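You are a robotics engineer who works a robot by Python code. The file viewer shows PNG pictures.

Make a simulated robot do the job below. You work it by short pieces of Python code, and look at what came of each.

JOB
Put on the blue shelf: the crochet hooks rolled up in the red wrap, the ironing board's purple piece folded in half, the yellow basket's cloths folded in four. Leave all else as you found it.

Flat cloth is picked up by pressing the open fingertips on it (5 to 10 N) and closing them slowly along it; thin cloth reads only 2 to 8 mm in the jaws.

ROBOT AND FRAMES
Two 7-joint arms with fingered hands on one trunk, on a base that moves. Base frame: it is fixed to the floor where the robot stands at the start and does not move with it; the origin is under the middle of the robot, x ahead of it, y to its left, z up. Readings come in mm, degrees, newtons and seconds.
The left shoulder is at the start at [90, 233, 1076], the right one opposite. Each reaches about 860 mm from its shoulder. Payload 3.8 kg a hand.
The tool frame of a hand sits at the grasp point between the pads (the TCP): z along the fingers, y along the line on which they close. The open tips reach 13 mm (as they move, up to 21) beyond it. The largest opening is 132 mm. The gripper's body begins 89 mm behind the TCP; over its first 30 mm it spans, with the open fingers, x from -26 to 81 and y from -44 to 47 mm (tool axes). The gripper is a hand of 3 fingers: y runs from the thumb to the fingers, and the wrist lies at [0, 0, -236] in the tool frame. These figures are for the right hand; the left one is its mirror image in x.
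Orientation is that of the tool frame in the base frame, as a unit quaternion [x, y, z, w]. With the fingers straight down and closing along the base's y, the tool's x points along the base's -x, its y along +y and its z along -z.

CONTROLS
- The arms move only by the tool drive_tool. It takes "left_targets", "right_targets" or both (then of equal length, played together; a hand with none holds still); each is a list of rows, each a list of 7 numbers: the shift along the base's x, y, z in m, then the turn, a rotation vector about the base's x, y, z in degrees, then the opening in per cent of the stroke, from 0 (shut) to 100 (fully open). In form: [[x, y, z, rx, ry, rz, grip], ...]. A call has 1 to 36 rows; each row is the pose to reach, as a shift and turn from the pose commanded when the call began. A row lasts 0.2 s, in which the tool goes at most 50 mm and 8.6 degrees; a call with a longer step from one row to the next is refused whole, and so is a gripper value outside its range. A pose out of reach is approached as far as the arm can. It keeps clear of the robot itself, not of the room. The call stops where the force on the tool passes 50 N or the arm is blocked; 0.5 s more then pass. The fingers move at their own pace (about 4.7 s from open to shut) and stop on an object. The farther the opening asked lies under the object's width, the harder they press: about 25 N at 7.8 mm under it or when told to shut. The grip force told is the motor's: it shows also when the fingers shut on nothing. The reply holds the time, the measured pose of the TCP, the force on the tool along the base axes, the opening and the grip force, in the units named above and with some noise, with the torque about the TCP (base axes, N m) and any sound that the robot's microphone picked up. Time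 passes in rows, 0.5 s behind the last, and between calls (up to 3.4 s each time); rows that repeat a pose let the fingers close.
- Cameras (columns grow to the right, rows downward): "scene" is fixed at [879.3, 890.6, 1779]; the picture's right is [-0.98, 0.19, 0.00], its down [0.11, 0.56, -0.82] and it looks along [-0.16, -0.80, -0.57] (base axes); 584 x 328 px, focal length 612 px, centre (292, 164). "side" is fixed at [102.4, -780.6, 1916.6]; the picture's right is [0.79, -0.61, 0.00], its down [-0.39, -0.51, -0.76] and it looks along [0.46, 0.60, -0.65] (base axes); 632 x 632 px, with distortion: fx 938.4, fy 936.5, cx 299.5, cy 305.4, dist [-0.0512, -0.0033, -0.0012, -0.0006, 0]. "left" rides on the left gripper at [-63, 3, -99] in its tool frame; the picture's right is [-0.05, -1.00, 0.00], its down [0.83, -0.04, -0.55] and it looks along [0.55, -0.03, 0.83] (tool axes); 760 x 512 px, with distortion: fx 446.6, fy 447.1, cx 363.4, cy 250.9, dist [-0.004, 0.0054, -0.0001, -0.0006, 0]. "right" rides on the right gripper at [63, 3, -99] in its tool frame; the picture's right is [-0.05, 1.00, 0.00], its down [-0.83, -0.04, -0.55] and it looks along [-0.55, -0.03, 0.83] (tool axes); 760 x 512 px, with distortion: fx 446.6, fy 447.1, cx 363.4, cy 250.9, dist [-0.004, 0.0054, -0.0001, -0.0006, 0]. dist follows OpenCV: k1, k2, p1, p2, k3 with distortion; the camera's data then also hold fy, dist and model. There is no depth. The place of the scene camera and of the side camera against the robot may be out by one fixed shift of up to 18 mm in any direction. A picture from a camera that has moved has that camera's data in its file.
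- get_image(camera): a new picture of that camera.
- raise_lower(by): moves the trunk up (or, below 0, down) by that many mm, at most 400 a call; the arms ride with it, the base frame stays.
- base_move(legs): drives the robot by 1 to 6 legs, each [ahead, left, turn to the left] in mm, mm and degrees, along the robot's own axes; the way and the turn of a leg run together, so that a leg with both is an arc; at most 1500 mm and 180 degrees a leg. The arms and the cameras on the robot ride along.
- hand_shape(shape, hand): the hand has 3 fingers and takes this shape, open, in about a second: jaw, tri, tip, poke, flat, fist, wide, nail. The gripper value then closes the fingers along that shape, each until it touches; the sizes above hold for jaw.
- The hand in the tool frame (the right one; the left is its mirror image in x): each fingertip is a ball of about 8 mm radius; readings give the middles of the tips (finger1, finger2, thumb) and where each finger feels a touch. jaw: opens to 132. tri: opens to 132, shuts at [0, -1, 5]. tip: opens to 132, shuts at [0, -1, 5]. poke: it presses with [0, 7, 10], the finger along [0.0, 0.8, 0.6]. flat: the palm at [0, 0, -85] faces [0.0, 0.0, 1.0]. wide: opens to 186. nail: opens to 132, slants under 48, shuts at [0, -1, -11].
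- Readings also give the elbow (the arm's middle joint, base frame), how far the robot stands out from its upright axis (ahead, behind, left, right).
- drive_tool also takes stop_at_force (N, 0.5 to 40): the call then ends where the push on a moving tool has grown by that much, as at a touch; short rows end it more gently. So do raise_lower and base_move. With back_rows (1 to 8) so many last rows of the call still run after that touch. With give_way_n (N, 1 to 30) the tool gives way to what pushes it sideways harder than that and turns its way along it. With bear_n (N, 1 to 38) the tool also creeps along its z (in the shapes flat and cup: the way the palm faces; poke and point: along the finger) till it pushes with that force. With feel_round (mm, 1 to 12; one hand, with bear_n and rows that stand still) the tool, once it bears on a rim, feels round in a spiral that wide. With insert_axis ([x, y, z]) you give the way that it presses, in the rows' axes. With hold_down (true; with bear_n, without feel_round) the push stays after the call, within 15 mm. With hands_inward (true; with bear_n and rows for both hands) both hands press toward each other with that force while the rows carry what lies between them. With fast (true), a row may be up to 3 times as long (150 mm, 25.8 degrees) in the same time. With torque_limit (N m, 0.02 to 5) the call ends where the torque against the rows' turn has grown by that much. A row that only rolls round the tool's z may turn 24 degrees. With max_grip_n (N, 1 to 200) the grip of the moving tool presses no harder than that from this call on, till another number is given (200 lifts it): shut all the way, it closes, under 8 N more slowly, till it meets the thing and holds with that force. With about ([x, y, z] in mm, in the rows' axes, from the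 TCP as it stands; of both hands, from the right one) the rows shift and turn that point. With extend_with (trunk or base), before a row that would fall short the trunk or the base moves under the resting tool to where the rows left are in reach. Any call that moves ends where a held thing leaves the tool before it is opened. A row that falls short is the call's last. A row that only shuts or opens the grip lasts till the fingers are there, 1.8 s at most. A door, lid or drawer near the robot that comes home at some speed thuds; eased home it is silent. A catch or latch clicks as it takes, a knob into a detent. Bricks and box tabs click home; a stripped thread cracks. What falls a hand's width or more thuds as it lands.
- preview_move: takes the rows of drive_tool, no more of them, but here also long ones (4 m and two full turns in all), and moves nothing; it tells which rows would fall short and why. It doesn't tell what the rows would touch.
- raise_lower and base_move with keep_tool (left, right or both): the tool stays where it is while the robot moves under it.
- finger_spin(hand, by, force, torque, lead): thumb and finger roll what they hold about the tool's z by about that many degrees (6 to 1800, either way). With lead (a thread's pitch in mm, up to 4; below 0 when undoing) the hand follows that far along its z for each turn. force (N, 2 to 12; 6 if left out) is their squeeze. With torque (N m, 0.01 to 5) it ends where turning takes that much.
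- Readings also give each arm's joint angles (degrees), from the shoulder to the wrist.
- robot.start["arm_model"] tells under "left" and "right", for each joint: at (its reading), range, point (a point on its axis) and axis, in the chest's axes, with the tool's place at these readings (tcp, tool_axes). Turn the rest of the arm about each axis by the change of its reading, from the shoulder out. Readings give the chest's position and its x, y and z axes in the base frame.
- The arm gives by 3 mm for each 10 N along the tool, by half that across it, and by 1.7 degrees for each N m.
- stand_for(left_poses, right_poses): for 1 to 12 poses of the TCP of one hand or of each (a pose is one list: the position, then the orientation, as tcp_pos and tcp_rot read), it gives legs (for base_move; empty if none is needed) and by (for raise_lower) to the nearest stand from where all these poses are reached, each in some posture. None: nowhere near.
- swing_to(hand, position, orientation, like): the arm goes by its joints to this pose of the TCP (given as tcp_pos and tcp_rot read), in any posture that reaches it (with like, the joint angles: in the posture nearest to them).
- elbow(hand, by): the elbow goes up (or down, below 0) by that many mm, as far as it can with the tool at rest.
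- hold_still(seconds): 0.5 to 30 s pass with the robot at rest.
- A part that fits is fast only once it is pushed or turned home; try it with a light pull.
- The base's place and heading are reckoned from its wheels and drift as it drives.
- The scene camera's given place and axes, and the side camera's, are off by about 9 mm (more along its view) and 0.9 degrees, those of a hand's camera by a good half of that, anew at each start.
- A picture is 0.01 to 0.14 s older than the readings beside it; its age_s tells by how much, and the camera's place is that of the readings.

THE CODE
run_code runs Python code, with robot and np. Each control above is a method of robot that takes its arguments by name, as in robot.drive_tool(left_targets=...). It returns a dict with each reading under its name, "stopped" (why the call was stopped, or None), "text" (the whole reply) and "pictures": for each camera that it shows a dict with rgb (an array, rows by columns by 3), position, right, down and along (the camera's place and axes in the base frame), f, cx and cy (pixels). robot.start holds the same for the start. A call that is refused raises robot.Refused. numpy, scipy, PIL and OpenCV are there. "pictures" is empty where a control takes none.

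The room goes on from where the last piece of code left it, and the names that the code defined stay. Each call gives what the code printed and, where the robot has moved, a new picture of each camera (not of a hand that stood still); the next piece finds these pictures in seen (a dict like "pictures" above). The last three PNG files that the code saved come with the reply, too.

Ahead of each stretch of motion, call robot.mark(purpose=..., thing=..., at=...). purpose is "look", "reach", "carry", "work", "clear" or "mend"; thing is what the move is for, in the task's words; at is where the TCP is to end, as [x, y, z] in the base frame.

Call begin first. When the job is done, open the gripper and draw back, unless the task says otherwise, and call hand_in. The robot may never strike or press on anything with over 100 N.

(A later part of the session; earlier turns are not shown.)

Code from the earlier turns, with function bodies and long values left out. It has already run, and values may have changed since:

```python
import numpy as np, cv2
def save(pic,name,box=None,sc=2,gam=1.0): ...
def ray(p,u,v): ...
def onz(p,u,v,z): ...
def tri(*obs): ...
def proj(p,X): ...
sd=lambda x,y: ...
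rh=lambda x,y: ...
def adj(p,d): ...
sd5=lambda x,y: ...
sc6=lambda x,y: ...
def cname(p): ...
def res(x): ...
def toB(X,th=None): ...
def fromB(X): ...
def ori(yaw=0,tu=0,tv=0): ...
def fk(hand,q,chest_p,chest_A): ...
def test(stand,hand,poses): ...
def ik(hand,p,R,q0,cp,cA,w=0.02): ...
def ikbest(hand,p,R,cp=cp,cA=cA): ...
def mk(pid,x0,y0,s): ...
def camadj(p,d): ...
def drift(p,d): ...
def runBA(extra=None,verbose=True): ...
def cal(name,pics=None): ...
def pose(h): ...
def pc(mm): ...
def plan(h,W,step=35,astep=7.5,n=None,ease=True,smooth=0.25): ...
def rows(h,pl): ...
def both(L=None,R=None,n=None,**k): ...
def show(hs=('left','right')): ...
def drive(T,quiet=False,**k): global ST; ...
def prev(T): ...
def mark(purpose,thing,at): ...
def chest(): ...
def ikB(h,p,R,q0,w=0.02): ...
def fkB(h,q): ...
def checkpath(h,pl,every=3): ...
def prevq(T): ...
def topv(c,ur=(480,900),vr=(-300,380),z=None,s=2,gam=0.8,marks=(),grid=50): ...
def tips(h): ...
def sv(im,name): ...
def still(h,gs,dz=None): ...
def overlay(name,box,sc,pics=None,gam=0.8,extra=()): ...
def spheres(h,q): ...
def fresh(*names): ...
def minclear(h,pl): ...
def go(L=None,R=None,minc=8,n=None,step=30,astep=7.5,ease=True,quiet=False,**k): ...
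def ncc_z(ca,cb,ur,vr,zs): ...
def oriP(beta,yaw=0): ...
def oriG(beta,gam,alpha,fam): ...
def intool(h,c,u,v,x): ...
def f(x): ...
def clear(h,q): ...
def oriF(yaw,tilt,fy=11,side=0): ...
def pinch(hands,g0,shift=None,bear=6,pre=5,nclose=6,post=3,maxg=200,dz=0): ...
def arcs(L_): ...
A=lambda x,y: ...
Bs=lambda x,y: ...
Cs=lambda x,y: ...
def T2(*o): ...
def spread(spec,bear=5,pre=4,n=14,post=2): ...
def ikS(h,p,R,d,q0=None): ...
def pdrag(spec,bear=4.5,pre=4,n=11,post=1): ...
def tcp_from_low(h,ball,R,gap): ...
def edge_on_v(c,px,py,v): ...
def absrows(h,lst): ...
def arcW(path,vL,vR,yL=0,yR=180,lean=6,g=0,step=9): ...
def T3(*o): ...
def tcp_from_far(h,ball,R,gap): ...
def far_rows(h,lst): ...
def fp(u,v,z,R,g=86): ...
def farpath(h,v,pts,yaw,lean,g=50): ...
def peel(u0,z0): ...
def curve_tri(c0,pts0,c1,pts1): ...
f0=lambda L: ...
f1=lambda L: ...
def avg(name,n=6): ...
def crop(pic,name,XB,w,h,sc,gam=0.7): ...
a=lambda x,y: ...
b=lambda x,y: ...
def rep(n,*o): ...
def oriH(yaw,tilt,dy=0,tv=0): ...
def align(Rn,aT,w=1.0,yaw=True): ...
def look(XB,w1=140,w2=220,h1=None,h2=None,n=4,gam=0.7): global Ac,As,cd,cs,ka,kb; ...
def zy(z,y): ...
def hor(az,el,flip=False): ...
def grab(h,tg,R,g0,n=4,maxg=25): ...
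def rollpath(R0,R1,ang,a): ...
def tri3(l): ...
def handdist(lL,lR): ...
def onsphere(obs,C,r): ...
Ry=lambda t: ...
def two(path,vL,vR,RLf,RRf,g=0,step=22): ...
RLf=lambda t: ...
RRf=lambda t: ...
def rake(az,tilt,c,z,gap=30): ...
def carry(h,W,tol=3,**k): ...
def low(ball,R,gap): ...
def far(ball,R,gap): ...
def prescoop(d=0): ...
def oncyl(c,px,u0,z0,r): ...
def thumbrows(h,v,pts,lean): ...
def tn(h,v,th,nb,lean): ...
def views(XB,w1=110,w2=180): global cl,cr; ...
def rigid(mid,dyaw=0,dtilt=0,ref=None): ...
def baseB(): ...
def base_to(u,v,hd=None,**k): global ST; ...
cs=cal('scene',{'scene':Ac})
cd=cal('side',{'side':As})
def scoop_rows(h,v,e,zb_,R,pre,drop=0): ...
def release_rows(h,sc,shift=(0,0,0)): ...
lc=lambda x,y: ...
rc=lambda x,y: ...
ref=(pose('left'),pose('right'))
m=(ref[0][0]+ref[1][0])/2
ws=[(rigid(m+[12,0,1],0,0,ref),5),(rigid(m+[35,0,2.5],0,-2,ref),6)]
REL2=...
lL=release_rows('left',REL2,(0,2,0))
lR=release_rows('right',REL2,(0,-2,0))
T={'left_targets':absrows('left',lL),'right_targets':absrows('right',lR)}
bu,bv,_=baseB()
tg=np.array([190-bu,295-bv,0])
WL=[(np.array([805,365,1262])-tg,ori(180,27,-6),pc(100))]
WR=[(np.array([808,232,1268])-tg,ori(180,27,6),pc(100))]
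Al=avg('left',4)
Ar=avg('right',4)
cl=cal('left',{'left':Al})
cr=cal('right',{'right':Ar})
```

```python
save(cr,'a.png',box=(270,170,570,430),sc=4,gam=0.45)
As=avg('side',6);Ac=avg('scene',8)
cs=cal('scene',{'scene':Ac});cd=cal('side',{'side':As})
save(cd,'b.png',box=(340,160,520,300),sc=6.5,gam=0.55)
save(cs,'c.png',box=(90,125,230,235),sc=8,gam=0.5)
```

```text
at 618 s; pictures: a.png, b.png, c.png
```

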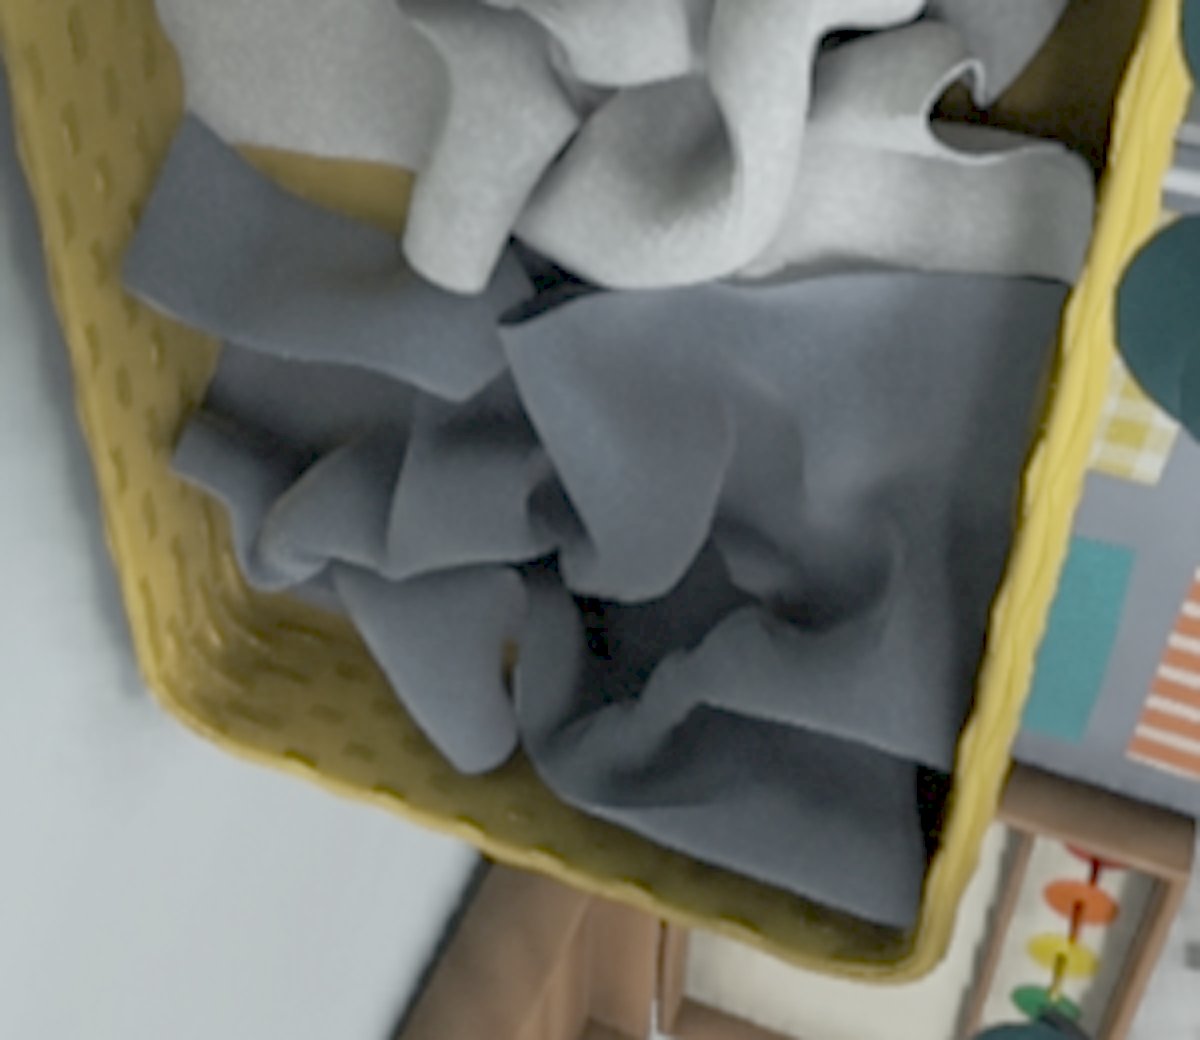

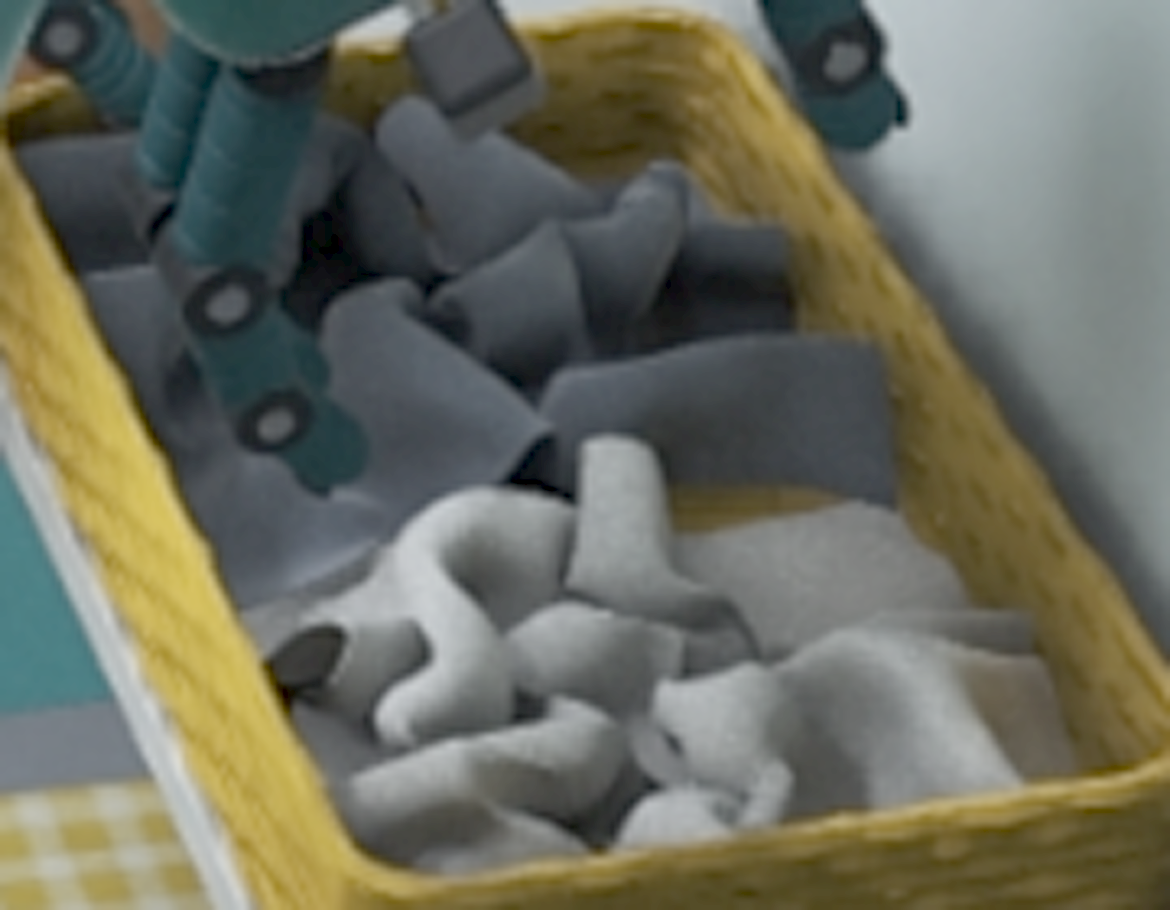

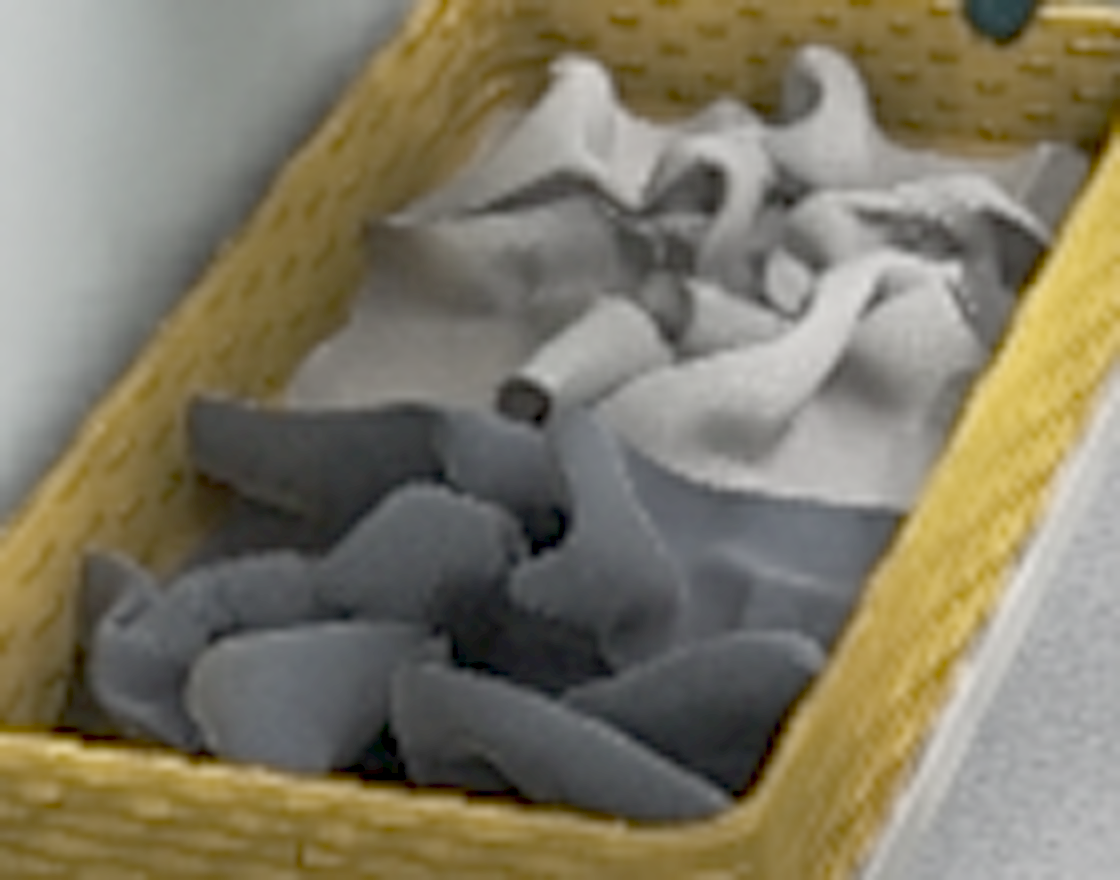

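```python
save(cr,'a.png',box=(275,0,595,260),sc=3.6,gam=0.6)
save(cl,'c.png',box=(140,20,460,290),sc=3.6,gam=0.6)
save(cd,'b.png',box=(375,215,515,305),sc=8,gam=0.6)
```

```text
at 618 s; pictures: a.png, c.png, b.png
```

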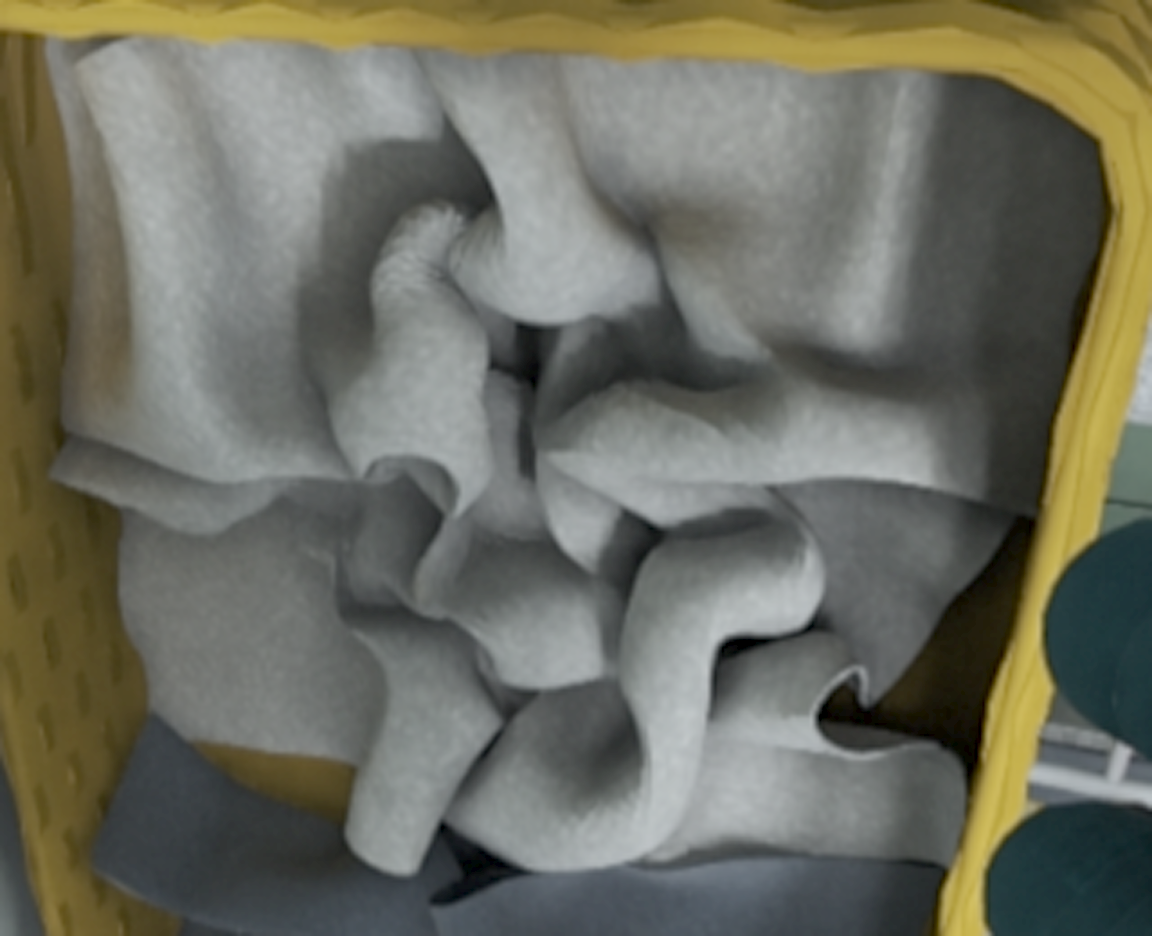

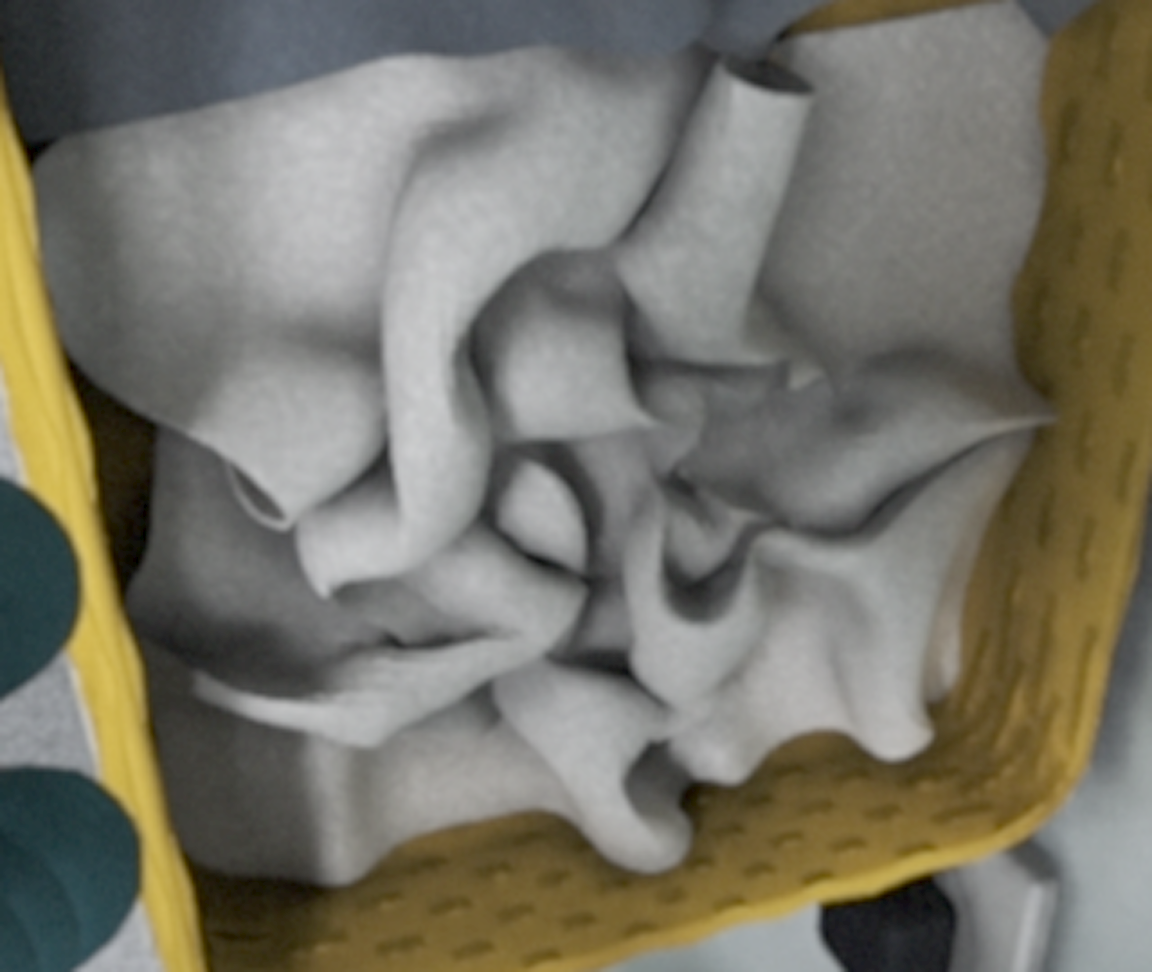

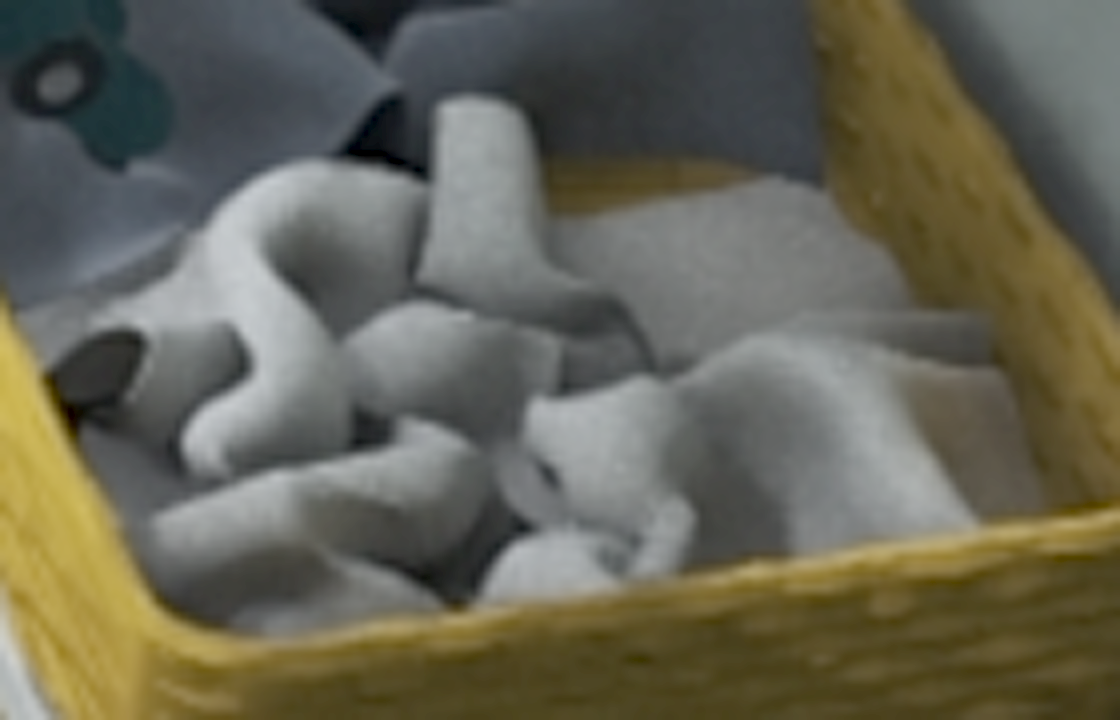

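```python
rc=lambda x,y:(cr,275+x/3.6,y/3.6)
lc=lambda x,y:(cl,140+x/3.6,20+y/3.6)
dc=lambda x,y:(cd,375+x/8,215+y/8)
sc_=lambda x,y:(cs,90+x/8,125+y/8)
print('left loop top',T3(lc(770,95),rc(385,870)),T3(dc(480,98),sc_(525,378)),T3(lc(770,95),dc(480,98)))
print('left loop base near',T3(lc(620,262),rc(502,720)),T3(dc(418,282),sc_(672,352)))
print('far-left floor pt',T3(lc(1012,3),rc(200,742)),T3(lc(1045,35),rc(152,715)))
print('far mid loop',T3(lc(1055,417),rc(53,475)))
print('near loop tip',T3(lc(285,525),rc(858,668)))
print('right ridge end',T3(lc(900,755),rc(120,45)),T3(lc(900,755),sc_(575,60)))
print('ridge inner',T3(lc(860,560),rc(215,470)),T3(lc(860,560),dc(770,340)))
print('right tall loop',T3(lc(655,868),sc_(820,48)))
print('bridge',T3(lc(680,708),rc(440,205)))
for nm,o in[('rim far R',rc(0,15)),('rim right',rc(500,28)),('rim right inner',rc(500,55)),('rim near',rc(1070,400))]: print(nm,toB(onz(*o,1134)).round())
for nm,o in[('rim far L',lc(1115,650)),('rim right',lc(700,925)),('rim near',lc(130,700)),('rim corner',lc(1070,790))]: print(nm,toB(onz(*o,1126)).round())
for nm,o in[('right edge',lc(830,730)),('right edge2',lc(520,812)),('far corner',lc(955,680))]: print(nm,toB(onz(*o,1085)).round())
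```

```text
left loop top (array([ 878.1,  367.7, 1118.2]), [3.9, 3.9]) (array([ 874.8,  368.4, 1119.9]), [0.1, 0.1]) (array([ 874.2,  368.5, 1119.5]), [0.9, 0.9])
left loop base near (array([ 860.4,  338.6, 1100. ]), [2.9, 2.9]) (array([ 853.5,  335.6, 1106.4]), [0.8, 0.8])
far-left floor pt (array([ 940.5,  370.8, 1086.5]), [3.9, 3.9]) (array([ 950.4,  364.9, 1086.9]), [5.7, 5.7])
far mid loop (array([ 954.1,  298.1, 1102.8]), [4.9, 4.9])
near loop tip (array([ 797. ,  307.7, 1110. ]), [0.3, 0.3])
right ridge end (array([ 927.3,  219.8, 1100. ]), [3.2, 3.2]) (array([ 918.1,  230.6, 1111.2]), [1.8, 1.8])
ridge inner (array([ 904.4,  283.6, 1117.8]), [6.1, 6.1]) (array([ 897.5,  286.9, 1120.2]), [1.5, 1.5])
right tall loop (array([ 854.7,  229. , 1123. ]), [0.2, 0.2])
bridge (array([ 873.8,  243.6, 1095. ]), [2.0, 2.0])
rim far R [ 929.  209. 1134.]
rim right [ 850.  209. 1134.]
rim right inner [ 850.  212. 1134.]
rim near [ 773.  249. 1134.]
rim far L [ 956.  258. 1126.]
rim right [ 863.  213. 1126.]
rim near [ 769.  292. 1126.]
rim corner [ 952.  222. 1126.]
right edge [ 914.  221. 1085.]
right edge2 [ 840.  219. 1085.]
far corner [ 946.  227. 1085.]
at 618 s; pictures: none, as the robot has not moved
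```

```python
print('loop top L',toB(onz(*lc(770,95),1113.5)).round(1),'R',toB(onz(*rc(385,870),1121.5)).round(1))
print('loop mid L',toB(onz(*lc(735,185),1110)).round(1))
for p,z in[((120,50),1112),((150,150),1113),((170,260),1115),((190,380),1118),((215,465),1121)]: print('ridge R',toB(onz(*rc(*p),z)).round(1))
print('far edge R',[toB(onz(*rc(*p),1091)).round(1) for p in[(50,45),(72,200),(65,420)]])
RL=ori(180,21,-6);RR=ori(180,27,4)
bL=np.array([853,352,1094.]);bR=np.array([897,251,1101.])
WL=[(low(bL+[-6,2,70],RL,45),RL,pc(40),18),(low(bL+[-1,0,25],RL,28),RL,pc(27),10),(low(bL,RL,27),RL,pc(27),6)]
WR=[(low(bR+[-18,-4,70],RR,45),RR,pc(38),18),(low(bR+[-2,0,25],RR,26),RR,pc(25),10),(low(bR,RR,25),RR,pc(25),6)]
T=both(L=WL,R=WR,step=18);n=len(T['left_targets']);a1=plan('left',WL,n=n,step=18);a2=plan('right',WR,n=n,step=18)
print(n,handdist(list(zip(a1[0],a1[1])),list(zip(a2[0],a2[1]))))
print(robot.preview_move(**T)['text'][:300])
print([round(float((a2[0][i]+a2[1][i].apply([0,-(a2[2][i]*1.32/2+8),5]))[0])) for i in range(n)], [round(float(g*1.32)) for g in a2[2]])
```

```text
loop top L [ 876.1  366.9 1113.5] R [ 880.7  366.3 1121.5]
loop mid L [ 872.6  353.  1110. ]
ridge R [ 923.2  218.1 1112. ]
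ridge R [ 919.4  232.6 1113. ]
ridge R [ 917.1  249.4 1115. ]
ridge R [ 914.4  268.7 1118. ]
ridge R [ 909.5  282.5 1121. ]
far edge R [array([ 951.8,  222.8, 1091. ]), array([ 952.7,  249. , 1091. ]), array([ 963.8,  293.4, 1091. ])]
18 ([92, 88, 84, 80, 77, 73, 70, 68, 67, 66, 65, 64, 63, 64, 64, 64, 64, 64], array([ 123.,   33., -104.,   49.,  117.,  -68., -141.]), array([114.,  21., -74.,  27., -94.,  76.,  31.]))
right hand would fall short: row 8, 9 (row 8: the arm is stretched; short by 7.0 mm and 0.0 degrees; another posture of the arm reaches the last pose; with extend_with the robot looks for a place from which the rows are in reach)
left fingertips at the last pose, as now bent (base frame): [[897.0, 3
[869, 880, 893, 904, 913, 921, 928, 931, 932, 932, 933, 933, 933, 933, 934, 934, 934, 934] [96, 89, 80, 71, 63, 54, 45, 38, 35, 33, 30, 27, 25, 25, 25, 25, 25, 25]
at 618 s; pictures: scene, side
```

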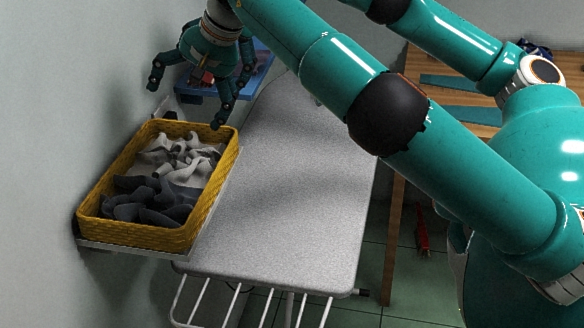

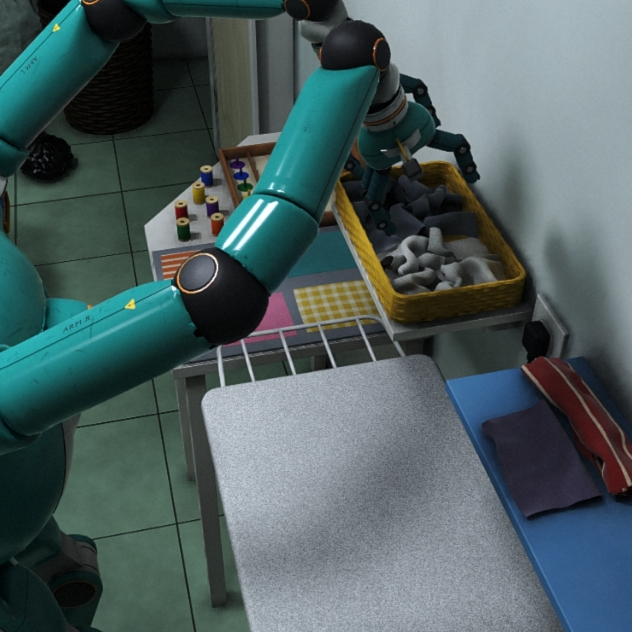

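```python
RL=ori(180,21,-6);RR=ori(180,30,5);RR1=ori(180,34,6)
bL=np.array([853,352,1095.]);bR=np.array([901,252,1102.])
WL=[(low(bL+[-14,3,80],RL,55),RL,pc(27),16),(low(bL+[-2,0,28],RL,32),RL,pc(27),11),(low(bL,RL,27),RL,pc(27),6)]
WR=[(low(bR+[-40,-6,80],RR1,55),RR1,pc(25),16),(low(bR+[-6,0,28],RR1,30),RR1,pc(25),11),(low(bR,RR,25),RR,pc(25),6)]
T=both(L=WL,R=WR,step=18)
t=robot.preview_move(**T)['text'];print(len(T['left_targets']),t[:200])
assert 'short' not in t
mark('reach','light grey cloth',WL[-1][0])
drive(T);print(tips('left'),tips('right'))
views([880,300,1110],100,170)
```

```text
19 every row is in reach
left fingertips at the last pose, as now bent (base frame): [[897.0, 3.0, 1080.0], [887.0, -19.0, 1082.0], [992.0, -49.0, 1124.0]]
right fingertips at the last pose, as now bent 
t 622.3 stopped: None
left B [ 871.9  353.5 1106.3] z [0.36, -0.1, -0.93] y [-0.93, -0.02, -0.36] F [-1.9  1.1  1. ] gap 27.6 grip 0.0 
   q [122.3, 33.1, -102.3, 49.0, 114.7, -69.0, -140.7] elbow [ 535.5  538.7 1313.9] tips [[-12.1, 21.3, 5.4], [12.4, 20.7, 4.9], [0.0, -23.2, 4.1]]
right B [ 917.   251.9 1117.3] z [0.5, 0.09, -0.86] y [-0.87, 0.02, -0.5] F [-0.5  0.7  2.5] gap 23.8 grip 0.0 
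   q [111.3, 24.5, -69.1, 36.7, -100.4, 74.6, 36.1] elbow [ 545.6   85.5 1257. ] tips [[12.0, 19.6, 4.9], [-11.6, 18.2, 5.6], [0.3, -20.6, 4.0]]
  > left joints allow a turn about the tool's z of: [30.0, -330.0]
  > right joints allow a turn about the tool's z of: [140.0, -200.0]
[[ 854.2  364.6 1092.4]
 [ 854.1  340.2 1095.5]
 [ 895.   353.5 1110.8]] [[ 902.8  240.8 1102.2]
 [ 903.7  264.3 1104.4]
 [ 936.8  251.6 1124.1]]
at 622 s; pictures: scene, right, left, side, a.png, b.png, c.png
```

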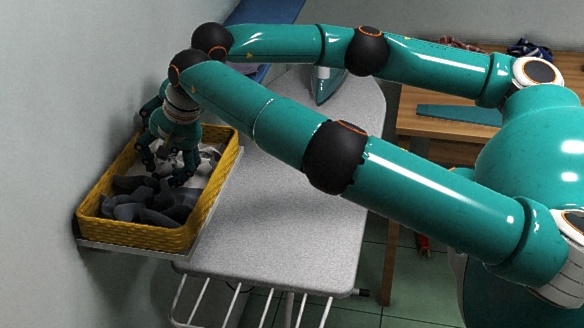

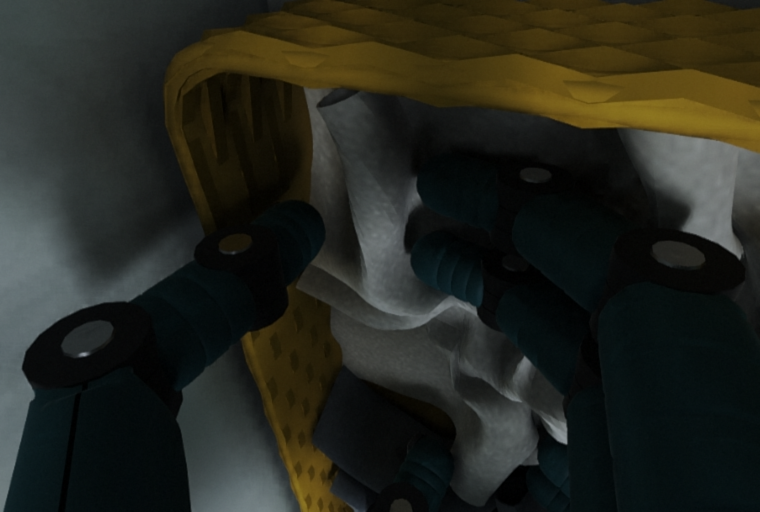

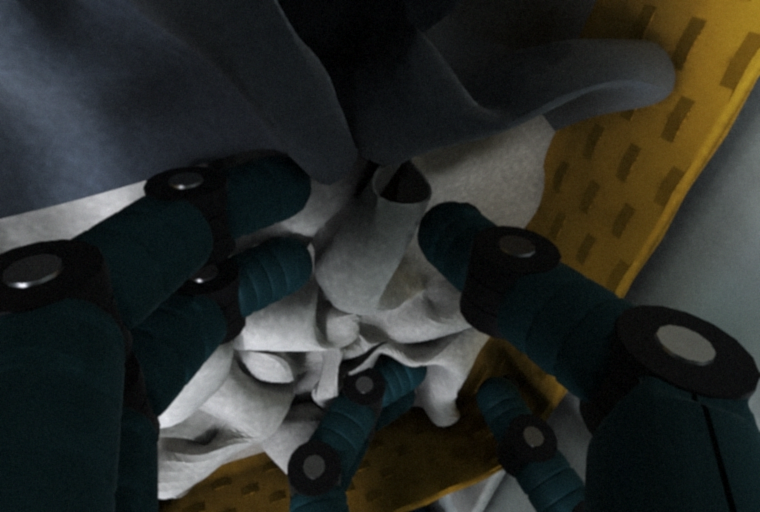

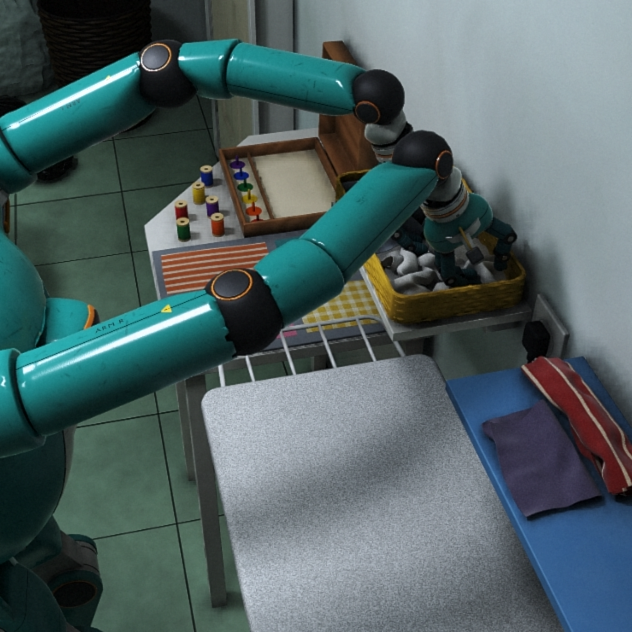

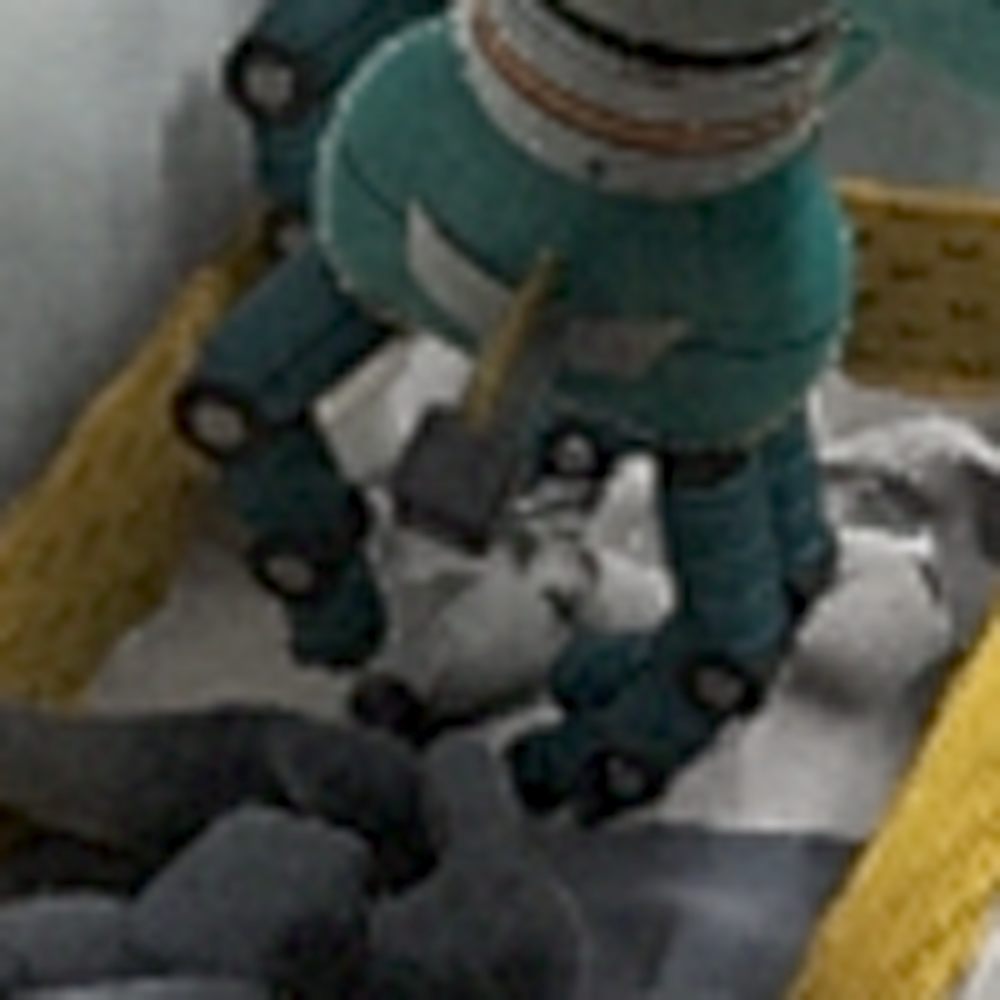

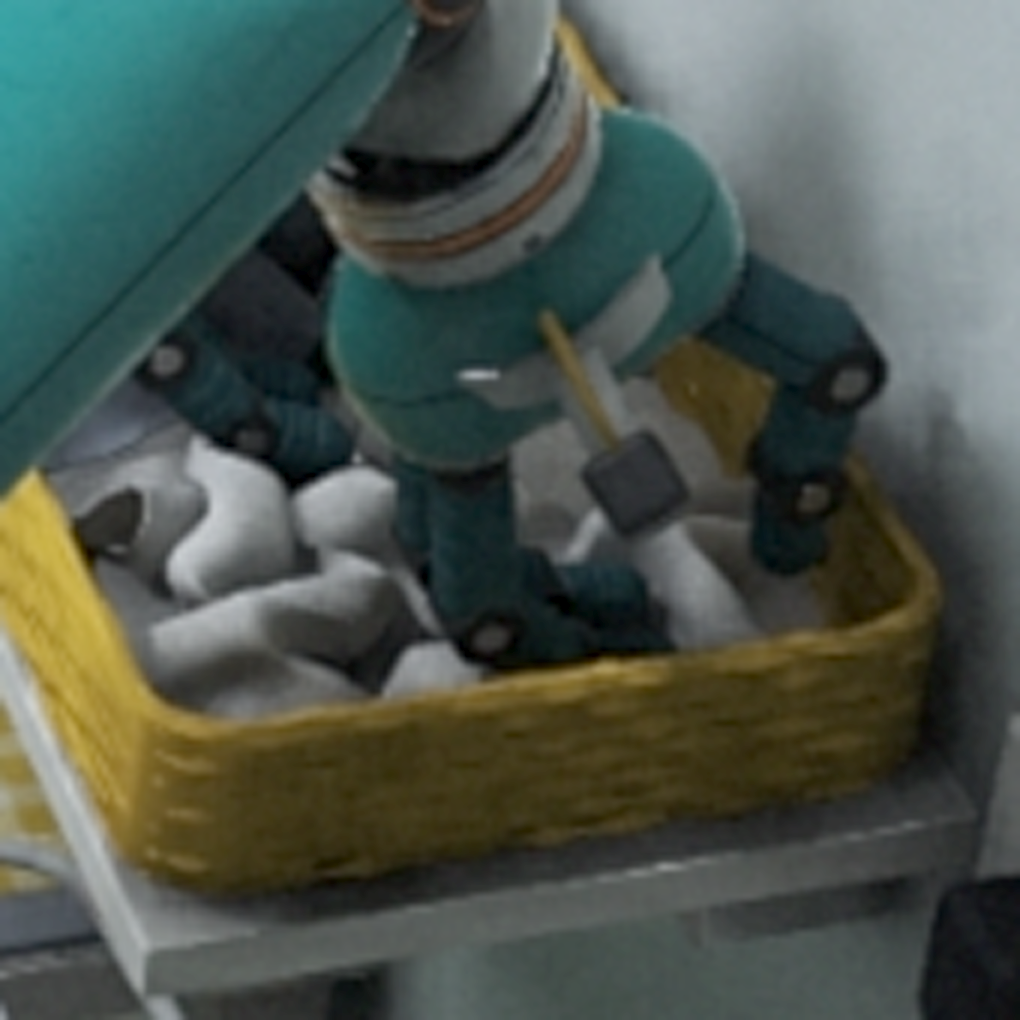

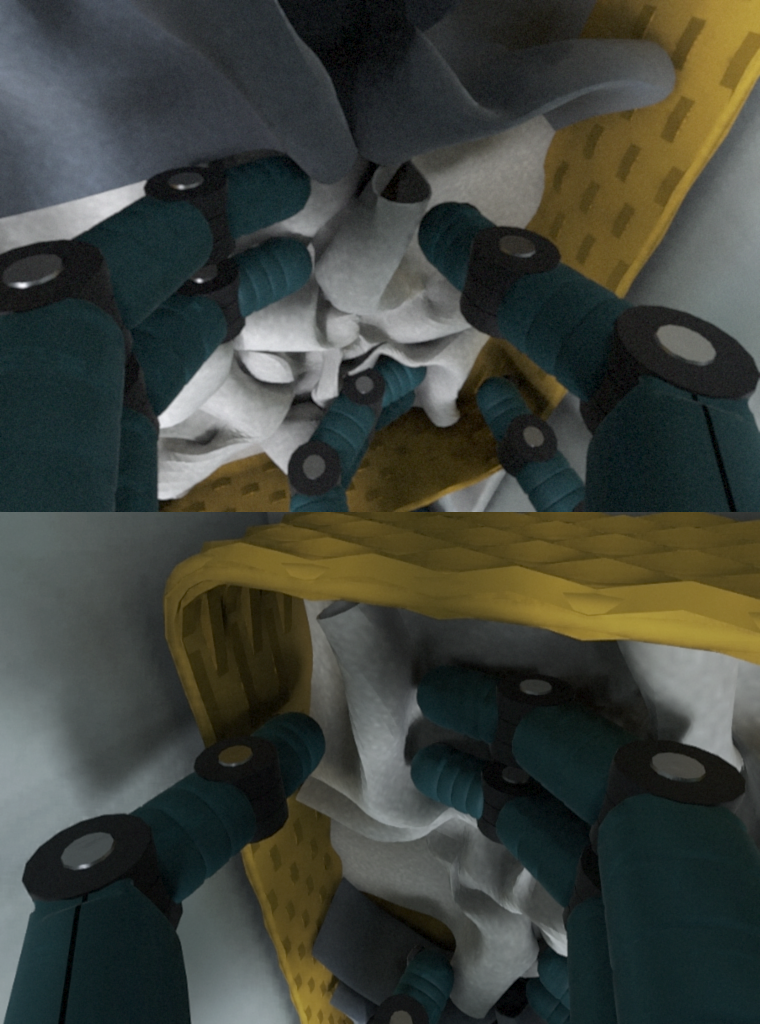

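```python
tl=tips('left')[:2].mean(0);tr=tips('right')[:2].mean(0)
scL=[(1,-1,20,23,21),(3,-2,19,17.5,15),(5,-2,18,12,9),(7,-2,18,6.5,0),(8,-2,18,2,0),(8,-2,18,0,0),(8,-2,18,0,0),(8,-2,18,0,0)]
scR=[(2,-.5,28,20,18),(6,-.5,26,14.5,12),(10,-.5,25,9,0),(13.5,-.5,25,3.5,0),(15,-.5,25,0,0),(15,-.5,25,0,0),(15,-.5,25,0,0),(15,-.5,25,0,0)]
lL=[(low(tl+[du,0,dz],ori(180,t,-6),g),ori(180,t,-6),pc(c)) for du,dz,t,g,c in scL]
lR=[(low(tr+[du,0,dz],ori(180,t,5),g),ori(180,t,5),pc(c)) for du,dz,t,g,c in scR]
T={'left_targets':absrows('left',lL),'right_targets':absrows('right',lR)}
t=robot.preview_move(**T)['text'];print(t[:300])
```

```text
right hand would fall short: row 3, 4, 5, 6, 7, 8 (row 3: the arm is stretched; short by 4.0 mm and 2.0 degrees; the last pose is in reach with the trunk moved by -50.0 mm; with extend_with the robot looks for a place from which the rows are in reach)
left fingertips at the last pose, as now bent (b
at 622 s; pictures: scene, side
```

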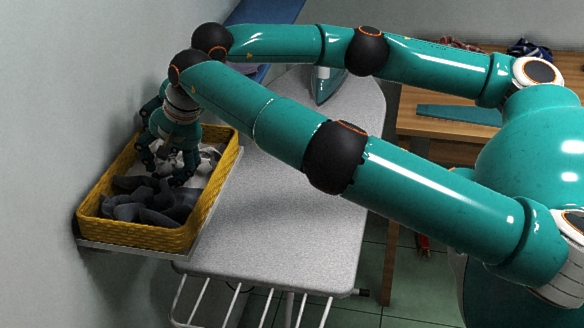

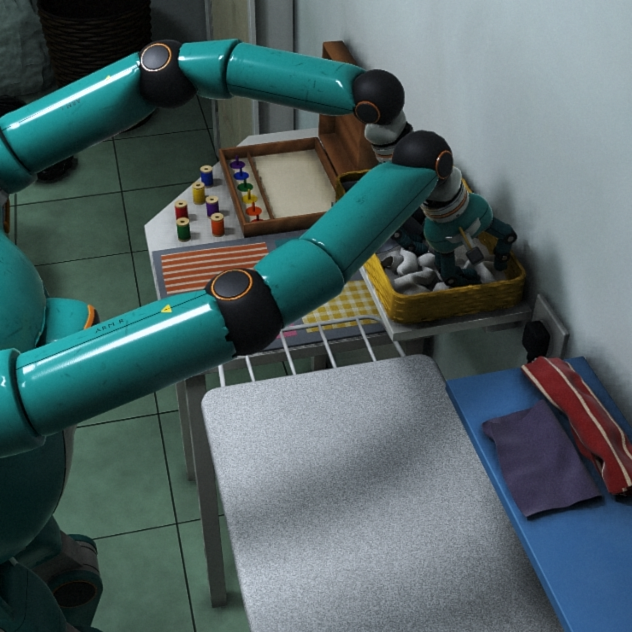

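```python
scR=[(2,-.5,29.5,20,18),(6,-.5,29,14.5,12),(10,-.5,29,9,0),(13,-.5,29,3.5,0),(14.5,-.5,29,0,0),(14.5,-.5,29,0,0),(14.5,-.5,29,0,0),(14.5,-.5,29,0,0)]
lR=[(low(tr+[du,0,dz],ori(180,t,6),g),ori(180,t,6),pc(c)) for du,dz,t,g,c in scR]
T={'left_targets':absrows('left',lL),'right_targets':absrows('right',lR)}
t=robot.preview_move(**T)['text'];print(t[:200])
assert 'short' not in t
mark('reach','light grey cloth',lL[-1][0])
drive(T,max_grip_n=25);print(tips('left'),tips('right'))
views([880,300,1110],100,170)
```

```text
every row is in reach
left fingertips at the last pose, as now bent (base frame): [[925.0, -9.0, 1086.0], [915.0, -31.0, 1089.0], [958.0, -36.0, 1102.0]]
right fingertips at the last pose, as now bent
t 624.9 stopped: None
left B [ 868.9  352.7 1099.2] z [0.31, -0.11, -0.95] y [-0.95, -0.01, -0.31] F [-1.7  1.3  1.8] gap 0.0 grip 24.5 
   q [120.8, 31.2, -100.8, 44.3, 116.5, -72.5, -143.9] elbow [ 539.6  529.7 1304. ] tips [[-11.6, 3.2, 6.5], [12.2, 5.5, 5.7], [0.7, -6.0, 5.0]]
right B [ 923.3  251.7 1109.7] z [0.48, 0.09, -0.87] y [-0.88, 0.02, -0.48] F [-0.6  0.8  0.4] gap 0.0 grip 25.6 
   q [111.7, 21.0, -68.5, 28.5, -99.1, 74.2, 31.2] elbow [ 544.4  105.6 1254.1] tips [[11.9, 6.0, 6.0], [-12.2, -2.8, 3.0], [-0.4, -3.2, 3.5]]
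  > left_mean force: [-1.18, 1.7, 1.33]
  > right_mean force: [-0.21, 1.09, 0.79]
  > left joints allow a turn about the tool's z of: [30.0, -330.0]
  > right joints allow a turn about the tool's z of: [140.0, -200.0]
[[ 868.1  363.5 1090.9]
 [ 865.2  339.9 1093.4]
 [ 876.1  351.6 1096.4]] [[ 921.2  240.6 1100.5]
 [ 926.9  264.1 1109.6]
 [ 927.8  252.4 1108.2]]
at 625 s; pictures: scene, right, left, side, a.png, b.png, c.png
```

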